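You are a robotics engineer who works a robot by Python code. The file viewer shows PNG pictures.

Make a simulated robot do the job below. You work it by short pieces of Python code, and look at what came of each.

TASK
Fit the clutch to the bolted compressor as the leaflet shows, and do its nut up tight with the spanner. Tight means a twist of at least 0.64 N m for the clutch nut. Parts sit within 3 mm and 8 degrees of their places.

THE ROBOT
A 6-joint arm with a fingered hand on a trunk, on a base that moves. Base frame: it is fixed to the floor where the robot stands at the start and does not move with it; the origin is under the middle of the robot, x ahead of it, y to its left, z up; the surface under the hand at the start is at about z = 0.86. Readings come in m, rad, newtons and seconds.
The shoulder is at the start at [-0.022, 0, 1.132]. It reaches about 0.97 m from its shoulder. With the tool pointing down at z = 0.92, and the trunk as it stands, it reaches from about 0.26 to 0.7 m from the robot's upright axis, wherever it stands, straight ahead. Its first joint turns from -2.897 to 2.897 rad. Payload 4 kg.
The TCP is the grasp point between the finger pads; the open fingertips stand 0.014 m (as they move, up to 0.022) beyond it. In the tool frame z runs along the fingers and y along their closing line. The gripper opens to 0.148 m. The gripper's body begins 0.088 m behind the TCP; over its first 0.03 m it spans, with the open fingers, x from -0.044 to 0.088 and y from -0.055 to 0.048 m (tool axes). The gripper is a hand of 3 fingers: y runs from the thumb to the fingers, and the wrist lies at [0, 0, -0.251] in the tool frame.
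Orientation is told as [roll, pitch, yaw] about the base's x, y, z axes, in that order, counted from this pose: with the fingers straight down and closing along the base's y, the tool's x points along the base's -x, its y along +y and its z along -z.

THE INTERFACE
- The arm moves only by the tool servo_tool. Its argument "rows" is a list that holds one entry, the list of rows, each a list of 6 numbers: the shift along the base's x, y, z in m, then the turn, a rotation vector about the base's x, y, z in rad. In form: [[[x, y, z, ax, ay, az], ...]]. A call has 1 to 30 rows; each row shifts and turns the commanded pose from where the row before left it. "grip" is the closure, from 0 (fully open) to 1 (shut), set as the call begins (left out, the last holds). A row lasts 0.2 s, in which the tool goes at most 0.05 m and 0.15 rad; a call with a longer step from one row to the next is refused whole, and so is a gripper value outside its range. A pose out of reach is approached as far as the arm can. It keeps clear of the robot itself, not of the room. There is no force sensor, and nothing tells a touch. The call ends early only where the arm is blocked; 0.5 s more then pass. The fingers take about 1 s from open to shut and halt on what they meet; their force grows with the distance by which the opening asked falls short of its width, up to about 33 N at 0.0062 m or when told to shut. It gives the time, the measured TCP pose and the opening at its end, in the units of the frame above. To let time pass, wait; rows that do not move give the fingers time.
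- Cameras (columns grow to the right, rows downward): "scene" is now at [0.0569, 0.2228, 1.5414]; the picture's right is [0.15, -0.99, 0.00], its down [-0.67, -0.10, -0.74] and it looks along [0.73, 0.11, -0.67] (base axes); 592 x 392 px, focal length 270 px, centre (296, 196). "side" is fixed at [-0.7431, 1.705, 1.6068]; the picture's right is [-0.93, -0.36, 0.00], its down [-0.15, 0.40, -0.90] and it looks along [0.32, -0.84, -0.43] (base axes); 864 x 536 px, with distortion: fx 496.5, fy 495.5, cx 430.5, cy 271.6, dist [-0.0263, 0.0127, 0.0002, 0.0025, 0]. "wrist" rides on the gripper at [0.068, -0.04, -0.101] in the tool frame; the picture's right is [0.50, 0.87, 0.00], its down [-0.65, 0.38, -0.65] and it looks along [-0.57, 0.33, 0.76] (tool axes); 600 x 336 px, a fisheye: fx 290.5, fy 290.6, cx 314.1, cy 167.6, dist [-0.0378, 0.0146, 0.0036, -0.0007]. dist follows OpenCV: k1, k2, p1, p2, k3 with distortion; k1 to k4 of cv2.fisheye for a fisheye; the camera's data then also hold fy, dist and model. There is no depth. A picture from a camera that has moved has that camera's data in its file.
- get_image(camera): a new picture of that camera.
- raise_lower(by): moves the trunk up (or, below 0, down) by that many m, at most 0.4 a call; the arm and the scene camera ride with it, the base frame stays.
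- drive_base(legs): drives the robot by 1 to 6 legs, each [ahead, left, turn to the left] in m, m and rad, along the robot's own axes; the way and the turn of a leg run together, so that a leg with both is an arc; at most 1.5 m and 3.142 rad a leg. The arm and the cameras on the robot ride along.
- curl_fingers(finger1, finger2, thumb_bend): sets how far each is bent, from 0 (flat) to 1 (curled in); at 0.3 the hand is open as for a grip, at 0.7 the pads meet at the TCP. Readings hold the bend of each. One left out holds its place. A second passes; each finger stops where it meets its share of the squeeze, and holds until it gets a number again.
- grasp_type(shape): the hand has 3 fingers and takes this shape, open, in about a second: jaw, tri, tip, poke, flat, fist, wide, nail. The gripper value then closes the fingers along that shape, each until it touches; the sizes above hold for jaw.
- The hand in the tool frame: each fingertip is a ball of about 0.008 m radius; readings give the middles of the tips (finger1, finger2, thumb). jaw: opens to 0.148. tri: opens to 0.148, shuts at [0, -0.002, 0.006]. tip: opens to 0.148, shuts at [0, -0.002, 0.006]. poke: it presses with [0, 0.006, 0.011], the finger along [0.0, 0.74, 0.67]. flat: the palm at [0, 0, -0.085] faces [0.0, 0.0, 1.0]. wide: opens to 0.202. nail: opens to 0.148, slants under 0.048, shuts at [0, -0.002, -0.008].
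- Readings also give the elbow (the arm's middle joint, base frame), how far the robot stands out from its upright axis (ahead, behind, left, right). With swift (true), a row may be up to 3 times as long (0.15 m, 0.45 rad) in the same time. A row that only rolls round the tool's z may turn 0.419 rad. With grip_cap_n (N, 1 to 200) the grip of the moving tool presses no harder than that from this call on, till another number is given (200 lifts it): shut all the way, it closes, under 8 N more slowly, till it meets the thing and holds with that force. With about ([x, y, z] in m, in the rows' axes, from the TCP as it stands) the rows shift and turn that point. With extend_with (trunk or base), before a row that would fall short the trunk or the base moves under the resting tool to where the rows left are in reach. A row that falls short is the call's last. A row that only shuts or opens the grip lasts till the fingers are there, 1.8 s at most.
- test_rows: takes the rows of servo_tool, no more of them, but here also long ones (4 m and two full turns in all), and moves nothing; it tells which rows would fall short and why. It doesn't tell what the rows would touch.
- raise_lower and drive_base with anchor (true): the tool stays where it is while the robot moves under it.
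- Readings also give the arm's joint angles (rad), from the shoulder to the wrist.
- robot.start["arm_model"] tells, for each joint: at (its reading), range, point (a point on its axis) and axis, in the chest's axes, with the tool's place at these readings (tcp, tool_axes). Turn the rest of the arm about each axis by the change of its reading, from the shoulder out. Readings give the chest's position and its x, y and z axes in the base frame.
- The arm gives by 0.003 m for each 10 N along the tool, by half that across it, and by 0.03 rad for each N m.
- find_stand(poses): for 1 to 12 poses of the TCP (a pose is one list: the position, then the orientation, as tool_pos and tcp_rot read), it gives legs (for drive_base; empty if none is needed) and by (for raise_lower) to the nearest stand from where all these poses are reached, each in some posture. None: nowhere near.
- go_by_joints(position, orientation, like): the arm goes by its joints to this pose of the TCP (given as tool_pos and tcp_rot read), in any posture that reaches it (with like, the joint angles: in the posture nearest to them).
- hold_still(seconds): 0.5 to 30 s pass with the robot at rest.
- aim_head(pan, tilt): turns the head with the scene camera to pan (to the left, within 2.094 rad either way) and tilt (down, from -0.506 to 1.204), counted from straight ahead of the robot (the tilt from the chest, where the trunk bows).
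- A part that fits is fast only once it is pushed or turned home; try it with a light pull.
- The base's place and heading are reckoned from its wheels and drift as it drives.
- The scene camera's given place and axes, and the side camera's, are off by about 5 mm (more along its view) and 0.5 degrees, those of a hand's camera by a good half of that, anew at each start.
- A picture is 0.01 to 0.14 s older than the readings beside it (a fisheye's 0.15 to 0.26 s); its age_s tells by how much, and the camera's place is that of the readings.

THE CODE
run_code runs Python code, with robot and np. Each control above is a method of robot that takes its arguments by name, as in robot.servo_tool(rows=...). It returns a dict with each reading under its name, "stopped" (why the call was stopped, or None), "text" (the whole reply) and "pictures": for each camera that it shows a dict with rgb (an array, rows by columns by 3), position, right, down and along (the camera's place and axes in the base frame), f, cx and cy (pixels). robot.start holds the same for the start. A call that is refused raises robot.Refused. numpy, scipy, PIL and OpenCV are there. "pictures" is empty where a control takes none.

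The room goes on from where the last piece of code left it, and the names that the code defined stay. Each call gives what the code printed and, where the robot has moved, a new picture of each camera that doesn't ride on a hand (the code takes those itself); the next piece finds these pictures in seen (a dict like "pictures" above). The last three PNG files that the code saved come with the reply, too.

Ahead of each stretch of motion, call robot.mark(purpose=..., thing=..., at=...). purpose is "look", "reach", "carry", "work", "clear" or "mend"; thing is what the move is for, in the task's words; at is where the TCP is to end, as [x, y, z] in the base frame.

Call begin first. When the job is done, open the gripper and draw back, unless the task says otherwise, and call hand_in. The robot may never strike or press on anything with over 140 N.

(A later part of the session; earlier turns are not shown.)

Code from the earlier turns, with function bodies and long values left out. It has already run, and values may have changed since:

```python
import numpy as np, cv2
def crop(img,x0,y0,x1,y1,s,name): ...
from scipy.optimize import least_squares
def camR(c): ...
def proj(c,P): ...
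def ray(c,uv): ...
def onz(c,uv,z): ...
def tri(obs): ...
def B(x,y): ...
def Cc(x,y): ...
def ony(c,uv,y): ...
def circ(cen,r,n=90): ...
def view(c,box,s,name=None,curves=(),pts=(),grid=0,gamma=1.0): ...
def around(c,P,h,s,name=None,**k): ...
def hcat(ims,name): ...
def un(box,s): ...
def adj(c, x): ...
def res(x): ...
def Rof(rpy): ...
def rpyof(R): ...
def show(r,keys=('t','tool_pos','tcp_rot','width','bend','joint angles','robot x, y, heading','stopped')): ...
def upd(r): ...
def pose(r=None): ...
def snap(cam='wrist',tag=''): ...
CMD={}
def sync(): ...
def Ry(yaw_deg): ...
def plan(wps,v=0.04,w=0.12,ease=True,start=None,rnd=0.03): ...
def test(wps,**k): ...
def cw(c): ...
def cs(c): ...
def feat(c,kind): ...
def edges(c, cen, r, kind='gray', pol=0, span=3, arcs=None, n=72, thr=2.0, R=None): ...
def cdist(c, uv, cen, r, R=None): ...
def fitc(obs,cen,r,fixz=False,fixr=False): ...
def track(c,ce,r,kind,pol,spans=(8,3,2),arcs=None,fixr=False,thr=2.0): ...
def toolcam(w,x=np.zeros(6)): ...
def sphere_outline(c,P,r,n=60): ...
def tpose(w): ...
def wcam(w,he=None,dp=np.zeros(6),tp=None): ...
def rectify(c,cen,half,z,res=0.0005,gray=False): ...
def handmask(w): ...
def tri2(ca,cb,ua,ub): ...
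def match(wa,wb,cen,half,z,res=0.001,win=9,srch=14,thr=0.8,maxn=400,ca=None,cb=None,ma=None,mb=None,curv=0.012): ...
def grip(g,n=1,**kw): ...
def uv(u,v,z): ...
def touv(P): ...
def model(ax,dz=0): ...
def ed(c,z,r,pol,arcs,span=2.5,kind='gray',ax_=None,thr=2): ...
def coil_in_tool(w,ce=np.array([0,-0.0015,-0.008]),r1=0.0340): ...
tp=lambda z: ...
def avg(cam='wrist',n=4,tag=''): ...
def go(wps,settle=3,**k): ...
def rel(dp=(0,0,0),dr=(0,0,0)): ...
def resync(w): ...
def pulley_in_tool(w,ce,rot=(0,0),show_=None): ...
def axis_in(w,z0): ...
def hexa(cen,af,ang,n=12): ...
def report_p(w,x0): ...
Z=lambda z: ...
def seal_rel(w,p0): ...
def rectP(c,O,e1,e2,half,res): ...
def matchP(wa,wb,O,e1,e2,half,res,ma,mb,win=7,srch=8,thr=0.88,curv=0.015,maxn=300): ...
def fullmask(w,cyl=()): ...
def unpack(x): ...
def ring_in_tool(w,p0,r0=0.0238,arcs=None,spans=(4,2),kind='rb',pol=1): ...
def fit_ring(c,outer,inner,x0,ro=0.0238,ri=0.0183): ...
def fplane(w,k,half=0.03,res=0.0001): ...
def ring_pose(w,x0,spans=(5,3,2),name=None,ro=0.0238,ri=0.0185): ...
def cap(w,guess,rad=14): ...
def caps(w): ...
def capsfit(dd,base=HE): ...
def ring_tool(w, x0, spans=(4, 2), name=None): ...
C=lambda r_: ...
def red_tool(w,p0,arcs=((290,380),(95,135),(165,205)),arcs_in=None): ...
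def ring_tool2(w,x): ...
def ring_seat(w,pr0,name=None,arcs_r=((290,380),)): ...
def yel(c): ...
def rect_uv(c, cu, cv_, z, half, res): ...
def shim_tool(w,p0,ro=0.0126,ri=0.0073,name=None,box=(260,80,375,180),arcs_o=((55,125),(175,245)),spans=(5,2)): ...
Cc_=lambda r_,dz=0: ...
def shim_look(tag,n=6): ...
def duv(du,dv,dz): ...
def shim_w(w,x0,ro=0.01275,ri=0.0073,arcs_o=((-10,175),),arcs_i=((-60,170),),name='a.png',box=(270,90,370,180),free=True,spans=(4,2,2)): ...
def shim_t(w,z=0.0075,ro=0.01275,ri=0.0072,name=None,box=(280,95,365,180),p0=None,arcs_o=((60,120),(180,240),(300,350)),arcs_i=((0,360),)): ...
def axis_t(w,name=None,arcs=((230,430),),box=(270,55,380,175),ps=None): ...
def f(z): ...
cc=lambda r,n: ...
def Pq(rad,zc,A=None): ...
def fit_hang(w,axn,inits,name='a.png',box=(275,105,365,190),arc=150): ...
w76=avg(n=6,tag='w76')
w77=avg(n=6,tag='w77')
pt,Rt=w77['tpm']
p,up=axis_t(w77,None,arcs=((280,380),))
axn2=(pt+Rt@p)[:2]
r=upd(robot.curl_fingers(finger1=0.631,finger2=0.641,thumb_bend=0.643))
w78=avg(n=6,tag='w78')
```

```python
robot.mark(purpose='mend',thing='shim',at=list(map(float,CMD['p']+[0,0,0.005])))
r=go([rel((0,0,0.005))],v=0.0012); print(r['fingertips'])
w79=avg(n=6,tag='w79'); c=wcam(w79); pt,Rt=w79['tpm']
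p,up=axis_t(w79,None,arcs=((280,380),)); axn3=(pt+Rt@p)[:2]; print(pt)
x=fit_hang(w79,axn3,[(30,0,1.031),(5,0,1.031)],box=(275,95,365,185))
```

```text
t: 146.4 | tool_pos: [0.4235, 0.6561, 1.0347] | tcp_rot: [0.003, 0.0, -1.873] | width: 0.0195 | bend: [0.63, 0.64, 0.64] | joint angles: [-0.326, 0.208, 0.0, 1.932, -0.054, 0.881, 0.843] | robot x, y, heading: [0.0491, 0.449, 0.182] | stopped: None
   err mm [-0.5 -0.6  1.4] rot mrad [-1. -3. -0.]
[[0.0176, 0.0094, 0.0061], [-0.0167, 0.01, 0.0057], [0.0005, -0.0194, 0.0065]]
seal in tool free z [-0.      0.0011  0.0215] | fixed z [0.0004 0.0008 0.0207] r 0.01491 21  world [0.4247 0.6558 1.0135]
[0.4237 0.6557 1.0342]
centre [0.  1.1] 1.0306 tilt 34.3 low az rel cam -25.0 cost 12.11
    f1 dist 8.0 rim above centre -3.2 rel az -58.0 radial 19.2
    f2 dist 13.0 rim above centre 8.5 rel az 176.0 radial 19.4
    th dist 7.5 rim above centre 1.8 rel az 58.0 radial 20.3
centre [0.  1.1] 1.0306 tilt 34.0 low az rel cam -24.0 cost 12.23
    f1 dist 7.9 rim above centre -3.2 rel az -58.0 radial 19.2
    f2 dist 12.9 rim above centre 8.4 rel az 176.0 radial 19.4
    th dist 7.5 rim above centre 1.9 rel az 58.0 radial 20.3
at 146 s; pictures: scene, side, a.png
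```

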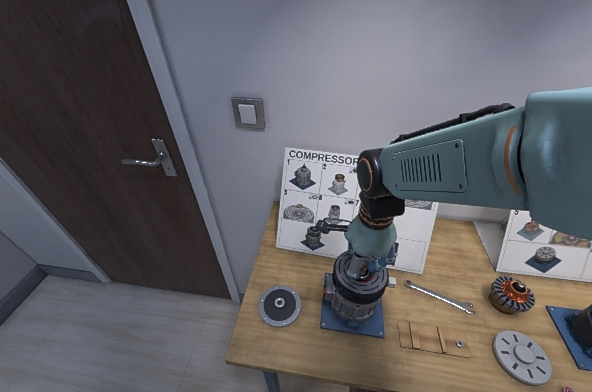

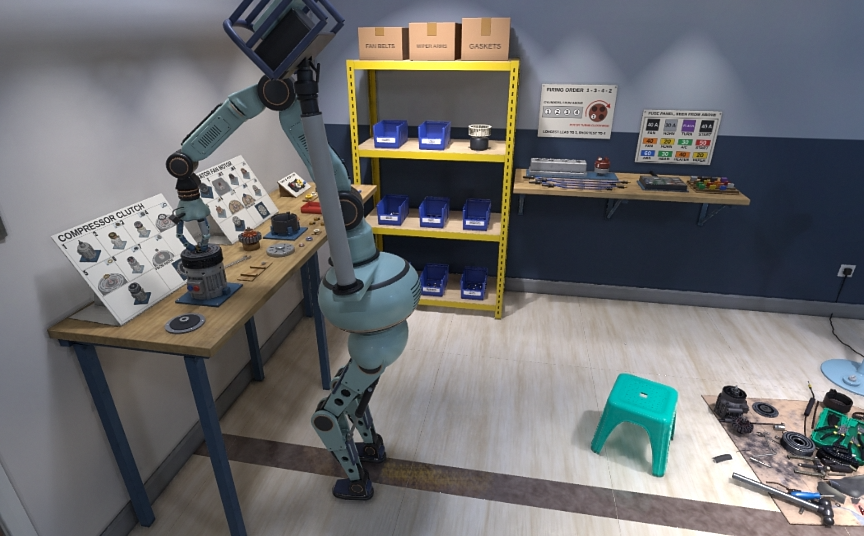

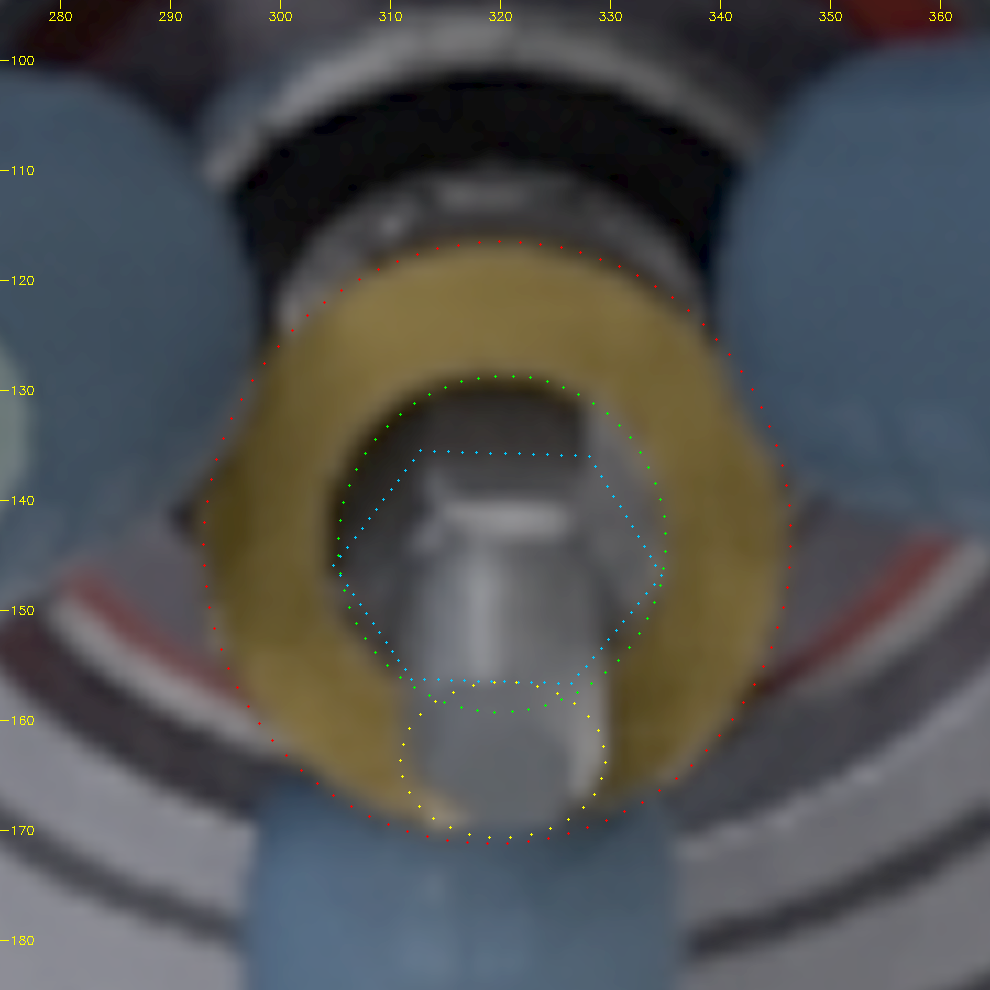

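```python
axs=np.array([0.4243,0.6560]); a2=np.radians(210+np.degrees(-1.873)+180); d2=np.array([np.cos(a2),np.sin(a2),0]); print(np.degrees(a2))
def Pq(rad,zc): return np.r_[axs,zc+0.006]+d2*(rad-0.0167)
robot.mark(purpose='mend',thing='shim',at=list(map(float,Pq(0.0167,1.036))))
r=go([rel((0,0,0.011)),(Pq(0.0150,1.0485),None)],v=0.008,settle=0,quiet=True)
r=go([(Pq(0.0122,1.0470),None)],v=0.002,grip=0.882); print(r['fingertips'])
def f2rel(w,arcs=((260,400),),name='b.png'):
    c=wcam(w); pt,Rt=w['tpm']
    p,up=axis_t(w,name,arcs=arcs); axn=(pt+Rt@p)[:2]
    for nm,t in zip(('f1','f2','th'),w['tips']):
        T=pt+Rt@np.array(t); print(nm,'radial',(np.linalg.norm(T[:2]-axn)*1000).round(1),'z',T[2].round(4))
    print('hand-axis: along f2',((pt[:2]-axn)@d2[:2]*1000).round(1),'side',(np.cross(d2[:2],pt[:2]-axn)*1000).round(1)); return axn
w80=avg(n=6,tag='w80'); axn=f2rel(w80)
view(wcam(w80),(275,85,370,175),11,'a.png',gamma=0.6,grid=10);
```

```text
282.6850049719968
t: 149.1 | tool_pos: [0.4229, 0.6603, 1.0533] | tcp_rot: [0.003, -0.002, -1.873] | width: 0.0182 | bend: [0.66, 0.66, 0.65] | joint angles: [-0.337, 0.185, 0.0, 1.902, -0.054, 0.935, 0.852] | robot x, y, heading: [0.0491, 0.449, 0.182] | stopped: None
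   err mm [-0.4 -0.1  0.3] rot mrad [-3. -3. -0.]
[[0.0132, 0.0081, 0.006], [-0.0131, 0.0074, 0.0064], [-0.0002, -0.0172, 0.0066]]
seal in tool free z [-0.0032  0.0023  0.0398] | fixed z [-0.0032  0.0023  0.0397] r 0.01499 29  world [0.424  0.6564 1.0135]
f1 radial 17.4 z 1.0472
f2 radial 11.1 z 1.0469
th radial 19.7 z 1.0466
hand-axis: along f2 -4.0 side -0.4
at 149 s; pictures: scene, side, b.png, a.png
```

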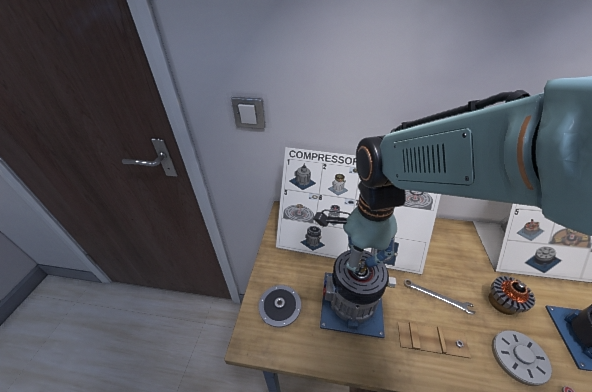

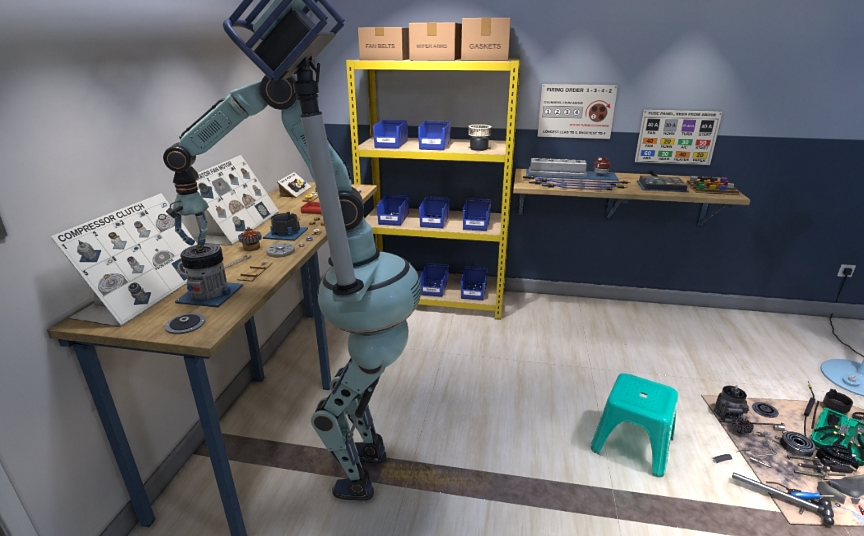

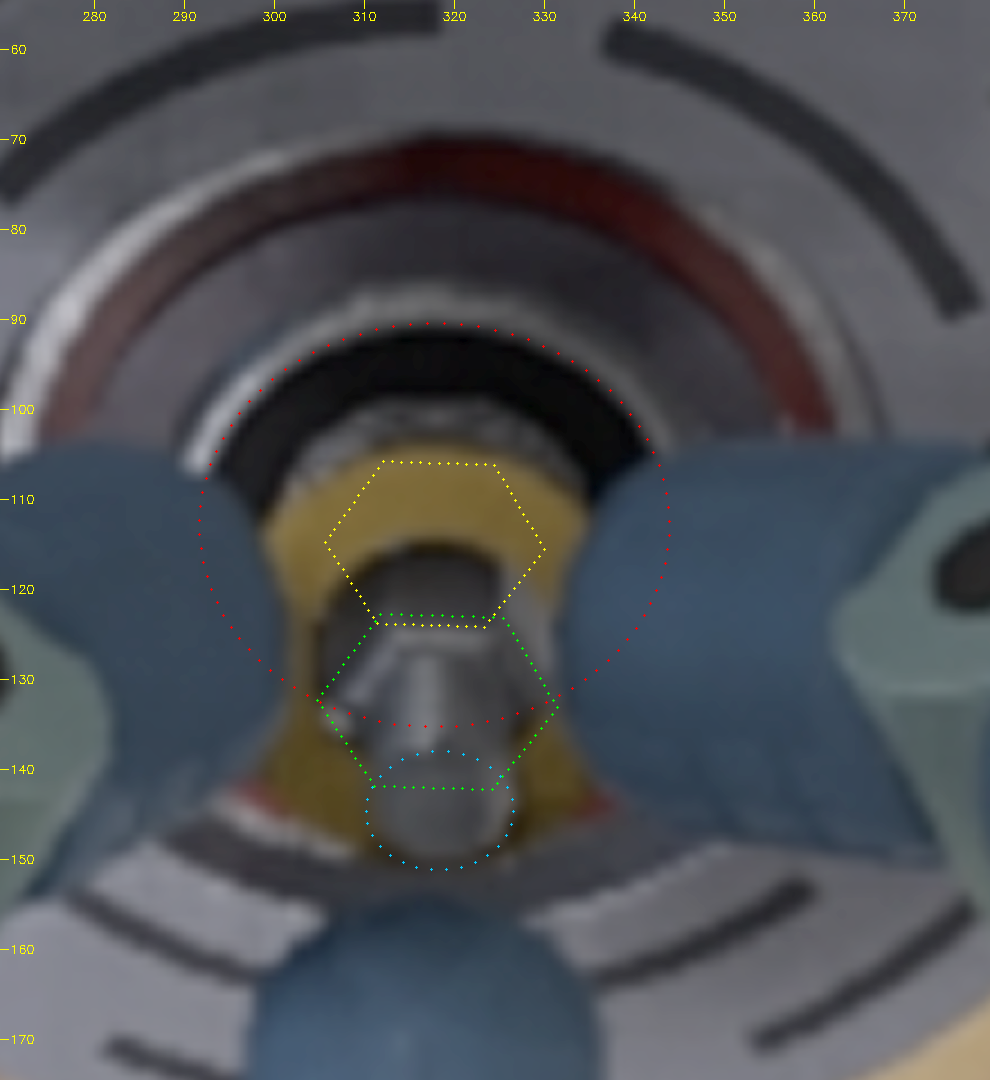

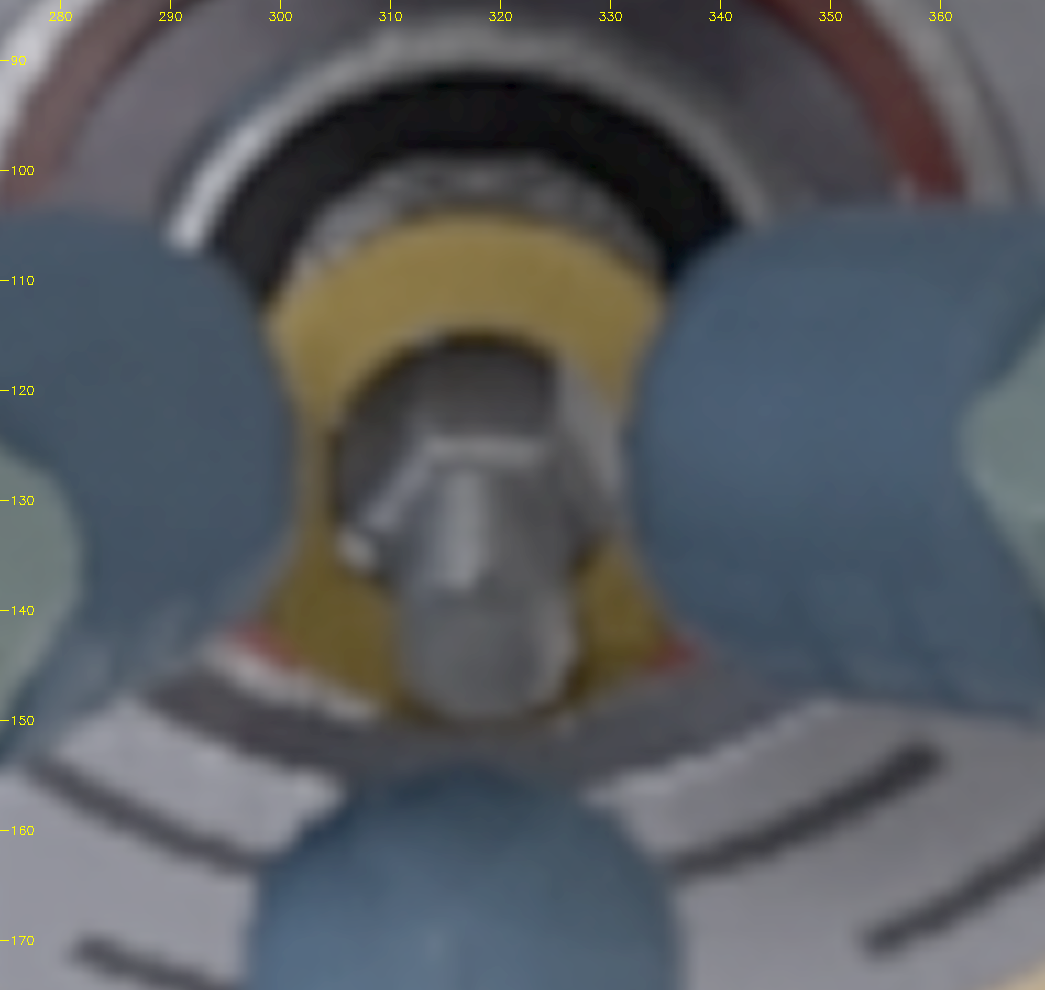

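```python
r=go([(Pq(0.0122,1.0430),None),(Pq(0.0126,1.0412),None)],v=0.002); print(r['fingertips'])
w81=avg(n=6,tag='w81'); axn=f2rel(w81,arcs=((280,380),),name=None)
view(wcam(w81),(275,85,370,175),11,'a.png',gamma=0.6,grid=10);
```

```text
t: 150.6 | tool_pos: [0.4236, 0.6607, 1.0465] | tcp_rot: [0.003, -0.002, -1.873] | width: 0.0182 | bend: [0.66, 0.65, 0.65] | joint angles: [-0.333, 0.194, 0.0, 1.909, -0.054, 0.92, 0.85] | robot x, y, heading: [0.0491, 0.449, 0.182] | stopped: None
   err mm [ 0.2  0.7 -0.7] rot mrad [-3. -3. -0.]
[[0.0132, 0.0081, 0.006], [-0.0131, 0.0074, 0.0064], [-0.0002, -0.0172, 0.0066]]
seal in tool free z [-0.0029  0.0018  0.0343] | fixed z [-0.0023  0.0014  0.0332] r 0.01488 21  world [0.4244 0.6567 1.0135]
f1 radial 16.9 z 1.0407
f2 radial 12.3 z 1.0403
th radial 18.8 z 1.0401
hand-axis: along f2 -2.8 side -0.1
at 151 s; pictures: scene, side, a.png
```

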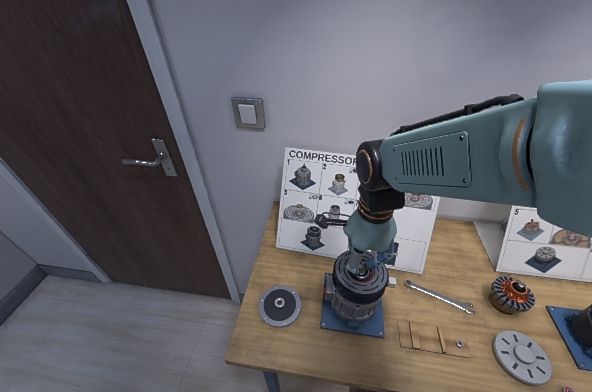

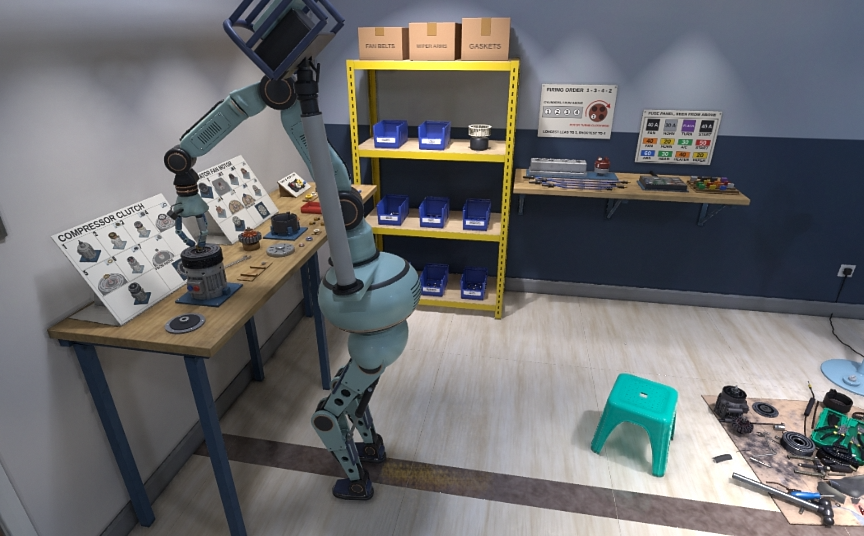

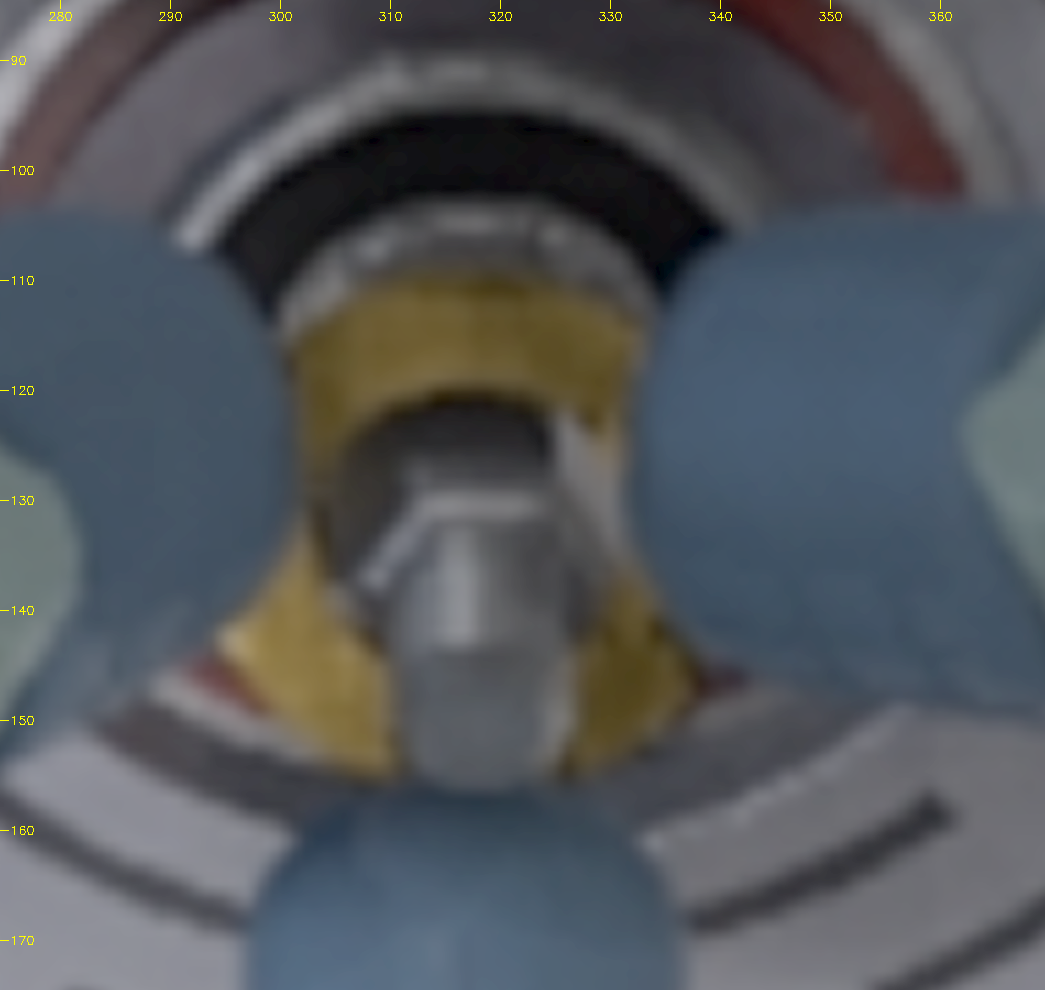

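```python
r=go([(Pq(0.0140,1.0394),None),(Pq(0.0160,1.0380),None)],v=0.0012); print(r['fingertips'])
w82=avg(n=6,tag='w82'); axn=f2rel(w82,arcs=((280,380),),name=None)
c=wcam(w82)
view(c,(275,85,370,175),11,'a.png',gamma=0.6,grid=10);
view(c,(275,85,370,175),11,'b.png',gamma=0.6,grid=10,curves=[circ(np.r_[axn,1.0163],0.01275),circ(np.r_[axn,1.032],0.01275)]);
```

```text
t: 152.3 | tool_pos: [0.424, 0.6568, 1.0445] | tcp_rot: [0.003, 0.0, -1.873] | width: 0.0182 | bend: [0.66, 0.65, 0.65] | joint angles: [-0.328, 0.195, 0.0, 1.916, -0.054, 0.909, 0.843] | robot x, y, heading: [0.0491, 0.449, 0.182] | stopped: None
   err mm [-0.1  0.1  0.5] rot mrad [-1. -3. -0.]
[[0.0132, 0.0081, 0.006], [-0.0131, 0.0074, 0.0064], [-0.0002, -0.0172, 0.0066]]
seal in tool free z [-0.0014  0.001   0.0331] | fixed z [0.0001 0.0001 0.0302] r 0.01469 21  world [0.4245 0.6561 1.0135]
f1 radial 15.3 z 1.0378
f2 radial 15.0 z 1.0374
th radial 17.4 z 1.0371
hand-axis: along f2 -0.0 side -0.2
at 152 s; pictures: scene, side, a.png, b.png
```

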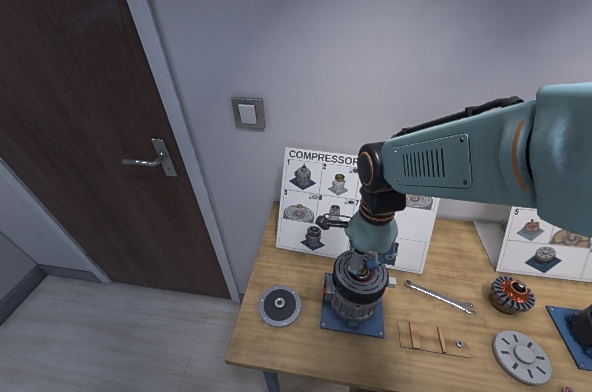

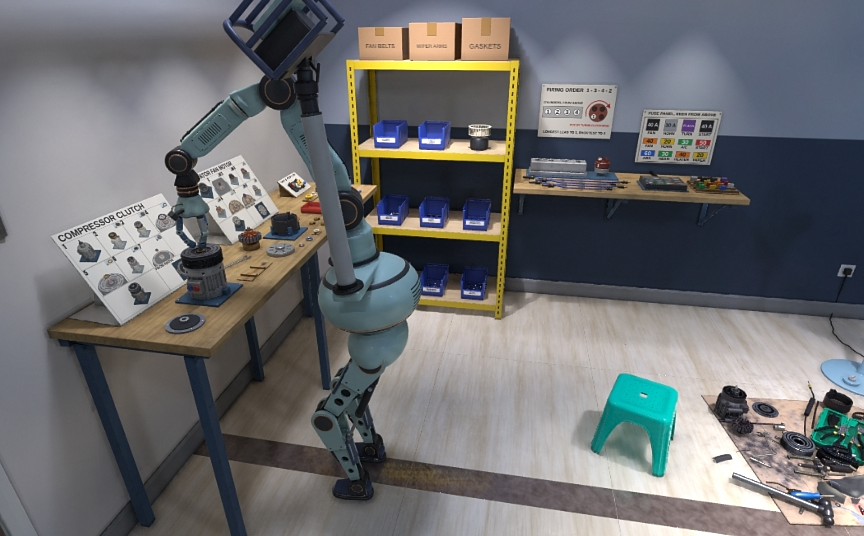

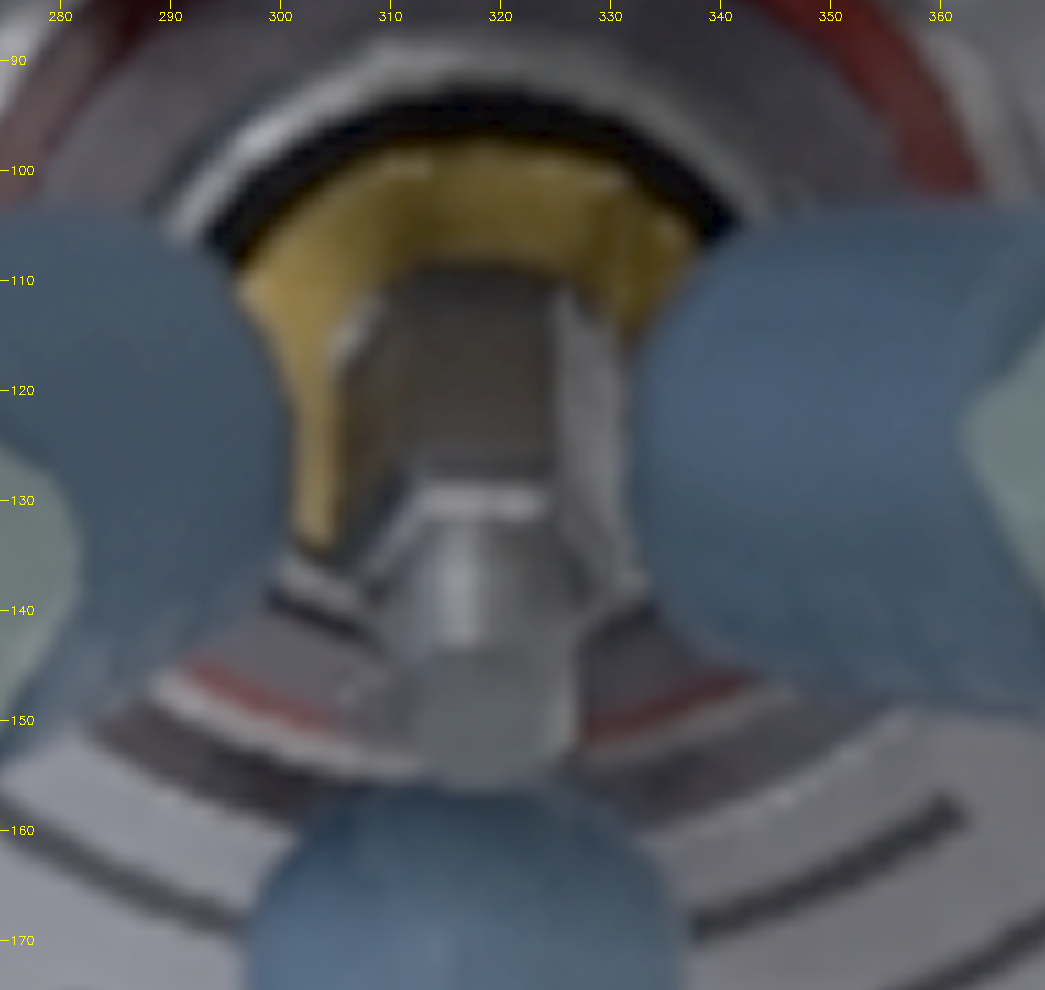

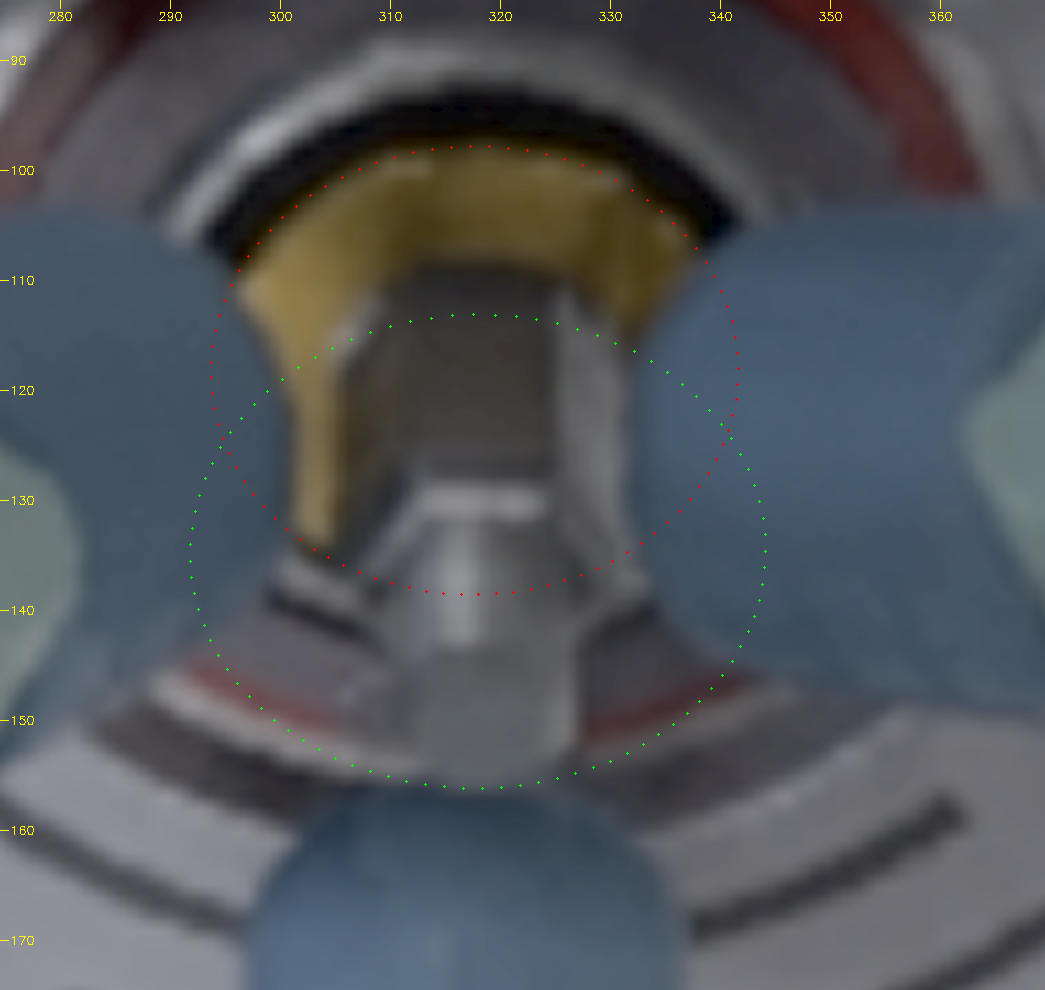

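```python
PA=np.array([0.353,0.828,0.868])
L=[]
for k,v in list(globals().items()):
    if isinstance(v,dict) and k.startswith('w') and k[1:].isdigit() and v.get('cam')=='wrist':
        try:
            c=wcam(v); q=proj(c,PA[None])[0]; d=np.linalg.norm(c['position']-PA)
            if 0<q[0]<600 and 0<q[1]<336 and (PA-c['position'])@c['along']>0: L.append((round(d,3),k,q.round(0)))
        except Exception as e: pass
print(sorted(L,key=lambda a:a[0])[:12])
s=avg('scene',n=6,tag='s_arm'); view(s,(250,278,312,333),14,'a.png',gamma=0.8,grid=10)
sd=avg('side',n=6,tag='sd_arm'); view(sd,(155,305,215,342),14,'b.png',gamma=0.8,grid=10)
view(s,(275,145,450,275),6,'c.png',gamma=1.0);
```

```text
[(np.float64(0.318), 'w48', array([492.,   1.])), (np.float64(0.322), 'w46', array([492.,   2.])), (np.float64(0.323), 'w47', array([492.,   2.])), (np.float64(0.327), 'w45', array([489.,   0.])), (np.float64(0.348), 'w14', array([372., 202.])), (np.float64(0.349), 'w15', array([373., 203.])), (np.float64(0.35), 'w16', array([372., 203.])), (np.float64(0.358), 'w13', array([370., 193.])), (np.float64(0.382), 'w11', array([368., 173.])), (np.float64(0.382), 'w12', array([368., 174.])), (np.float64(0.529), 'w10', array([360., 184.])), (np.float64(0.934), 'w9', array([376., 291.]))]
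at 152 s; pictures: a.png, b.png, c.png
```

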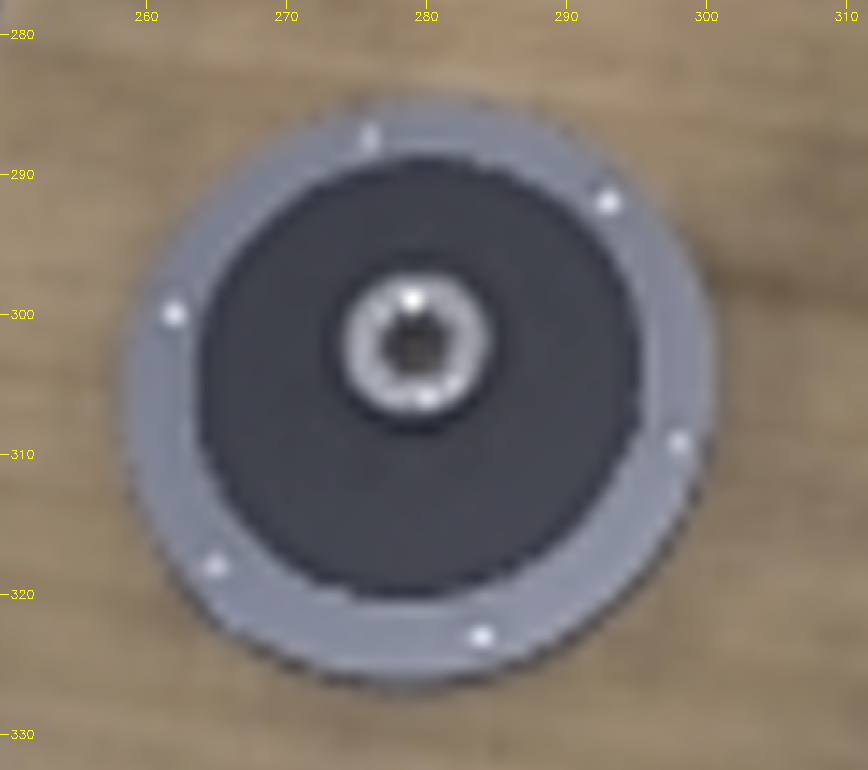

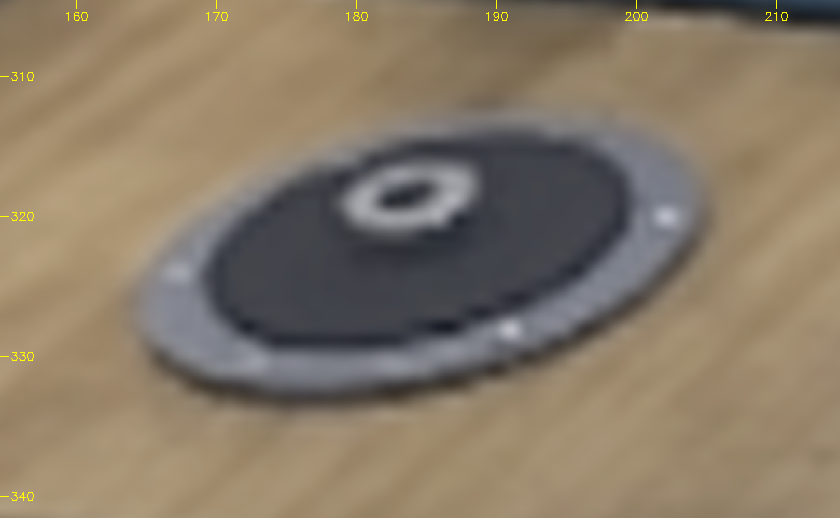

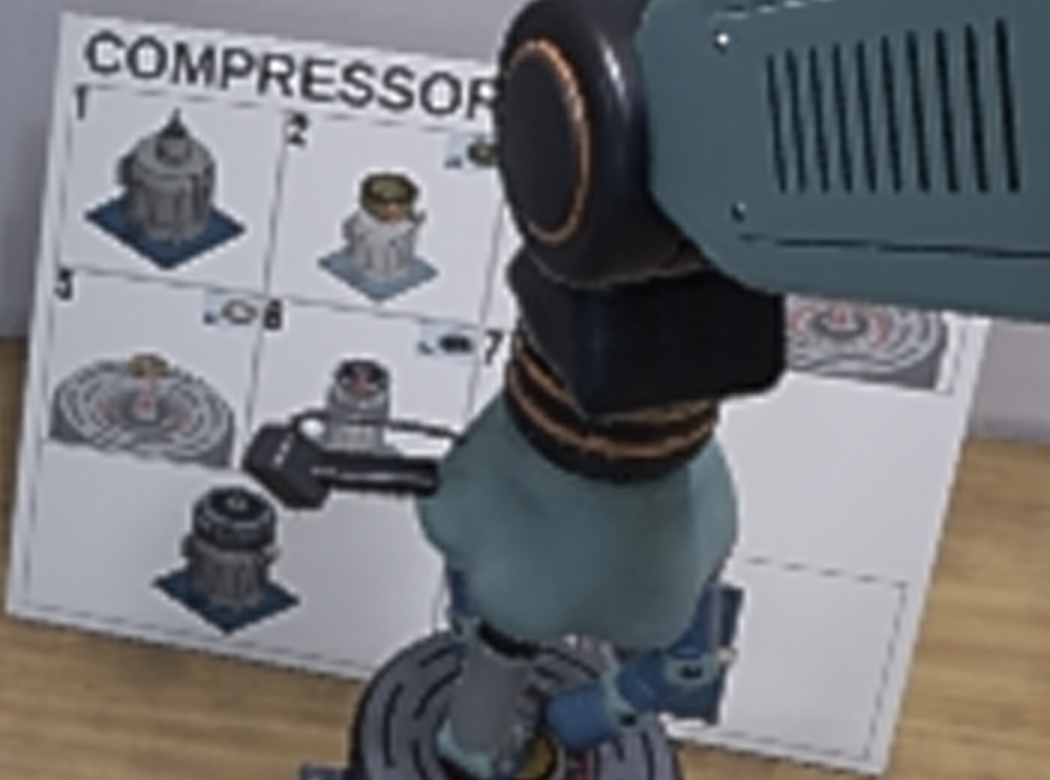

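```python
robot.mark(purpose='reach',thing='armature plate',at=[0.353,0.828,0.88])
resync(w82); Ra=Ry(-107.3); print(rpyof(Ra))
wps=[rel((0,0,0.028)),(np.array([0.395,0.735,1.075]),Ra),(np.array([0.358,0.818,1.02]),Ra),(np.array([0.353,0.828,0.925]),Ra)]
print(test(wps))
r=go(wps[:1],v=0.015,settle=0,quiet=True,ease=False)
r=go(wps[1:],v=0.04,grip=0.66,grip_cap_n=200)
w83=avg(n=6,tag='w83'); c=wcam(w83)
view(c,(200,10,440,190),5,'a.png',gamma=0.7,grid=20);
view(c,(290,65,350,120),16,'b.png',gamma=0.7,grid=5);
```

```text
[ 0.      0.     -1.8727]
every row is in reach
fingertips at the last pose, as now bent (base frame): [[0.365, 0.84, 0.919], [0.356, 0.813, 0.919], [0.337, 0.834, 0.919]]
None
t: 155.6 | tool_pos: [0.3512, 0.8293, 0.9264] | tcp_rot: [0.0, 0.002, -1.871] | width: 0.0505 | bend: [0.56, 0.56, 0.56] | joint angles: [-0.7, 0.524, 0.0, 1.817, -0.122, 0.707, 1.274] | robot x, y, heading: [0.0491, 0.4489, 0.182] | stopped: None
   err mm [-1.8  1.3  1.4] rot mrad [ 2. -1.  2.]
at 156 s; pictures: scene, side, a.png, b.png
```

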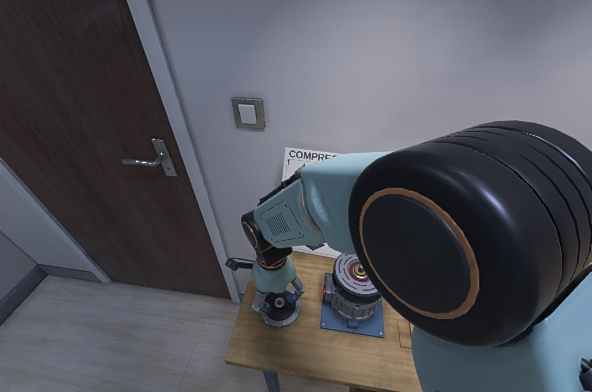

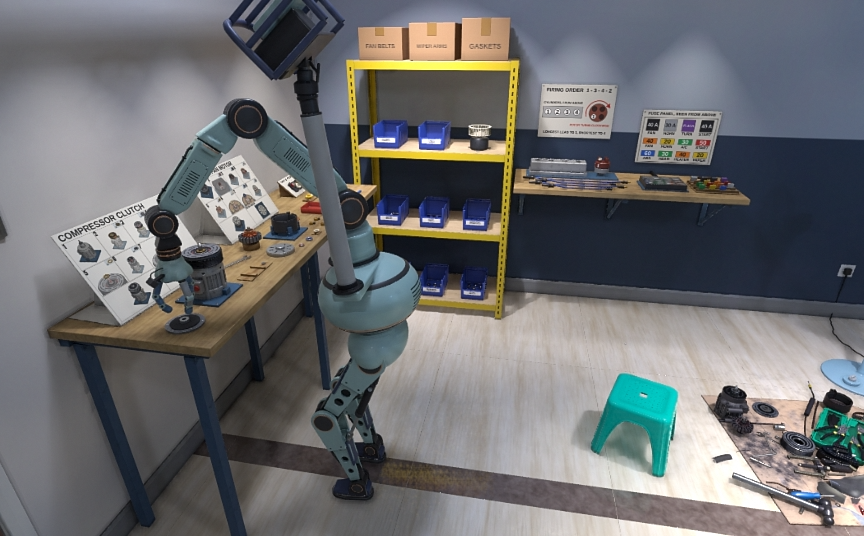

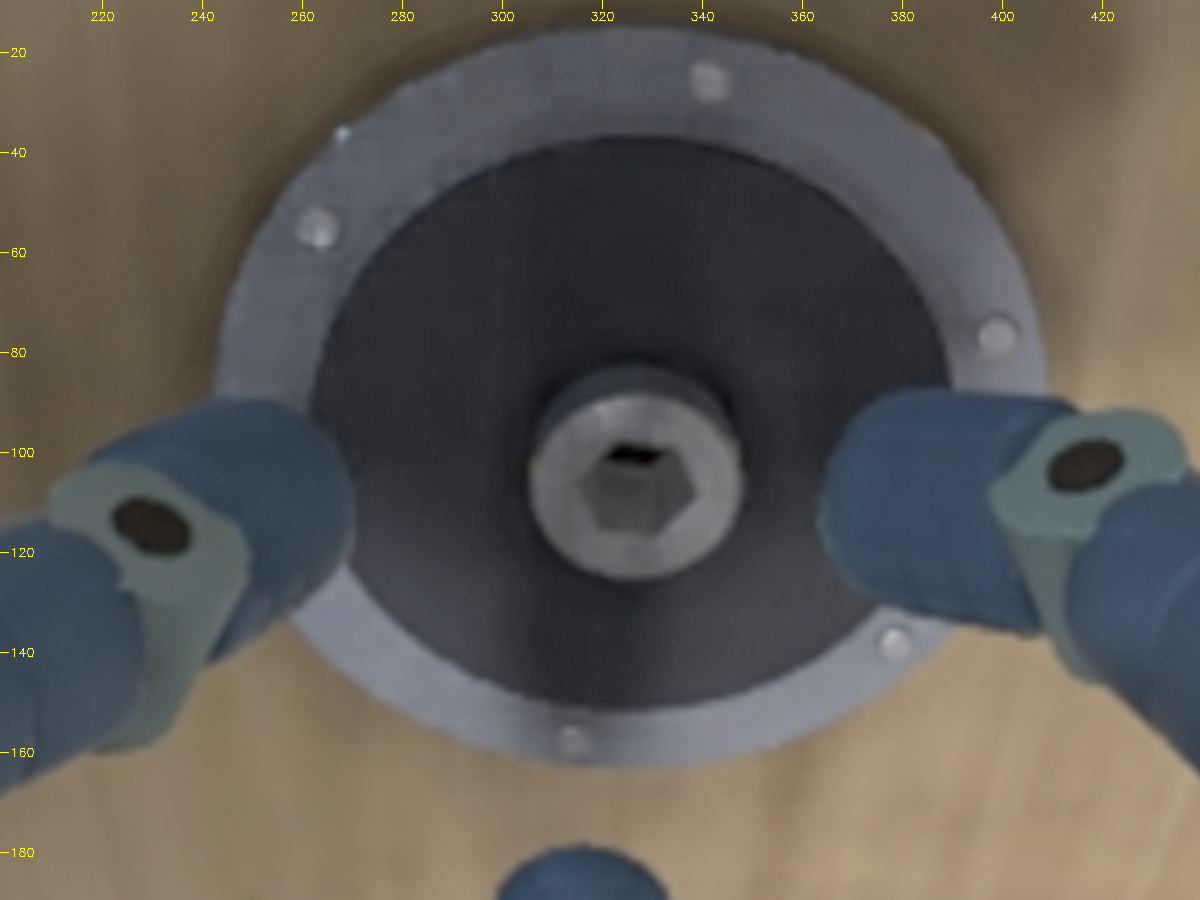

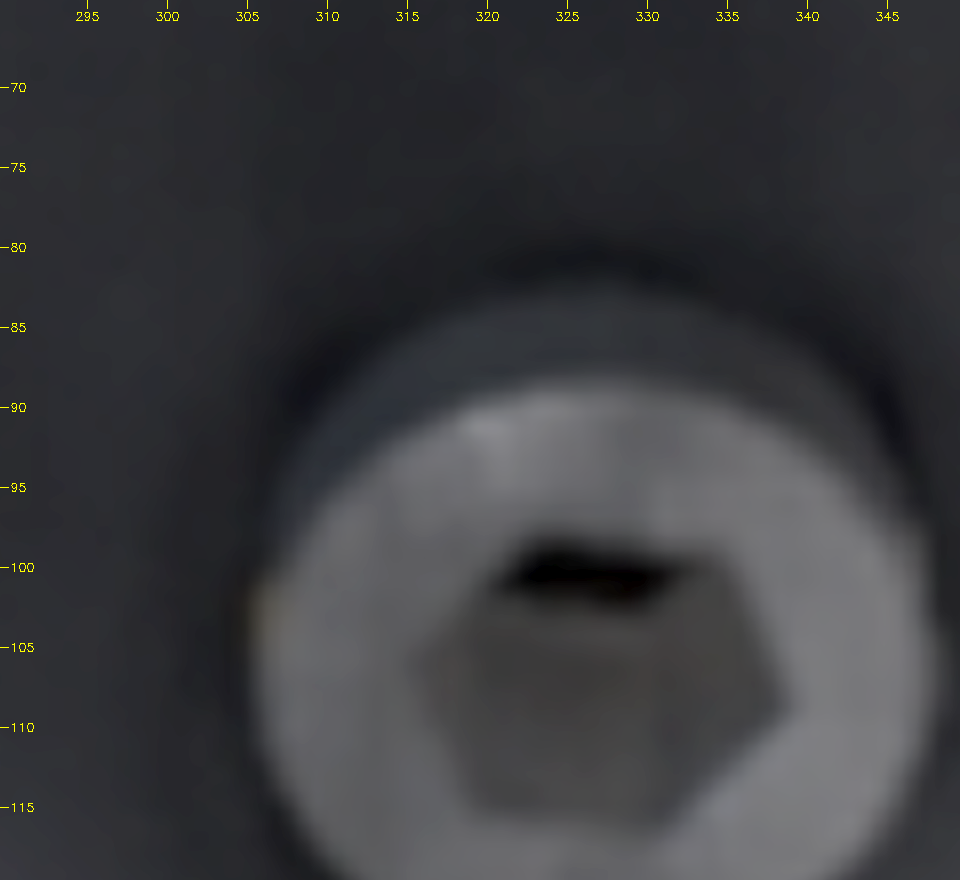

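```python
c=wcam(w83); pt,Rt=w83['tpm']; print(pt)
def cfit(c,px,z):
    P=onz(c,np.array(px,float),z)[:,:2]; A=np.c_[2*P,np.ones(len(P))]; s=np.linalg.lstsq(A,(P**2).sum(1),rcond=None)[0]; return np.r_[s[:2],z],np.sqrt(s[2]+s[0]**2+s[1]**2)
def refine(c,cen,r,kind,pol,arcs,spans=(3,2),thr=2):
    for sp in spans:
        e=edges(c,cen,r,kind,pol,sp,arcs,thr=thr); z=cen[2]
        o=least_squares(lambda x:cdist(c,e,np.r_[x[:2],z],x[2]),np.r_[cen[:2],r],loss='soft_l1',f_scale=0.3,x_scale=1e-3); cen=np.r_[o.x[:2],z]; r=o.x[2]
    return cen,r,e,np.median(np.abs(o.fun))
c1,r1=cfit(c,[(326,15.5),(243,85),(409,85),(325,163),(270,147)],0.864)
c2,r2=cfit(c,[(326,36.5),(262,88),(390,85),(324,151.5),(280,134)],0.868)
c3,r3=cfit(c,[(327,88.3),(305.5,106),(348,106),(326,125.3)],0.877)
az=103
c2,r2,e2,m=refine(c,c2,r2,'gray',1,[(az-70,az+70),(az+125,az+235)]); print('dark',c2,r2,m)
c3,r3,e3,m=refine(c,c3,r3,'gray',-1,[(0,360)]); print('hub top',c3,r3,m)
c1,r1,e1,m=refine(c,c1,r1,'rg',1,[(az+125,az+235),(az-70,az+70)],thr=1); print('outer',c1,r1,m)
view(c,(230,5,420,175),6,'a.png',gamma=0.6,grid=20,curves=[circ(c1,r1,200),circ(c2,r2,200),circ(c3,r3)]);
print(c['position'])
```

```text
[0.351  0.8288 0.9256]
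dark [0.3576 0.8264 0.868 ] 0.04124412654448726 0.11542162966497385
hub top [0.3577 0.8258 0.877 ] 0.012584725820387372 0.09996091054563408
outer [0.3579 0.826  0.864 ] 0.05458911075373978 0.1407059773824671
[0.3319 0.9063 1.0309]
at 156 s; pictures: a.png
```

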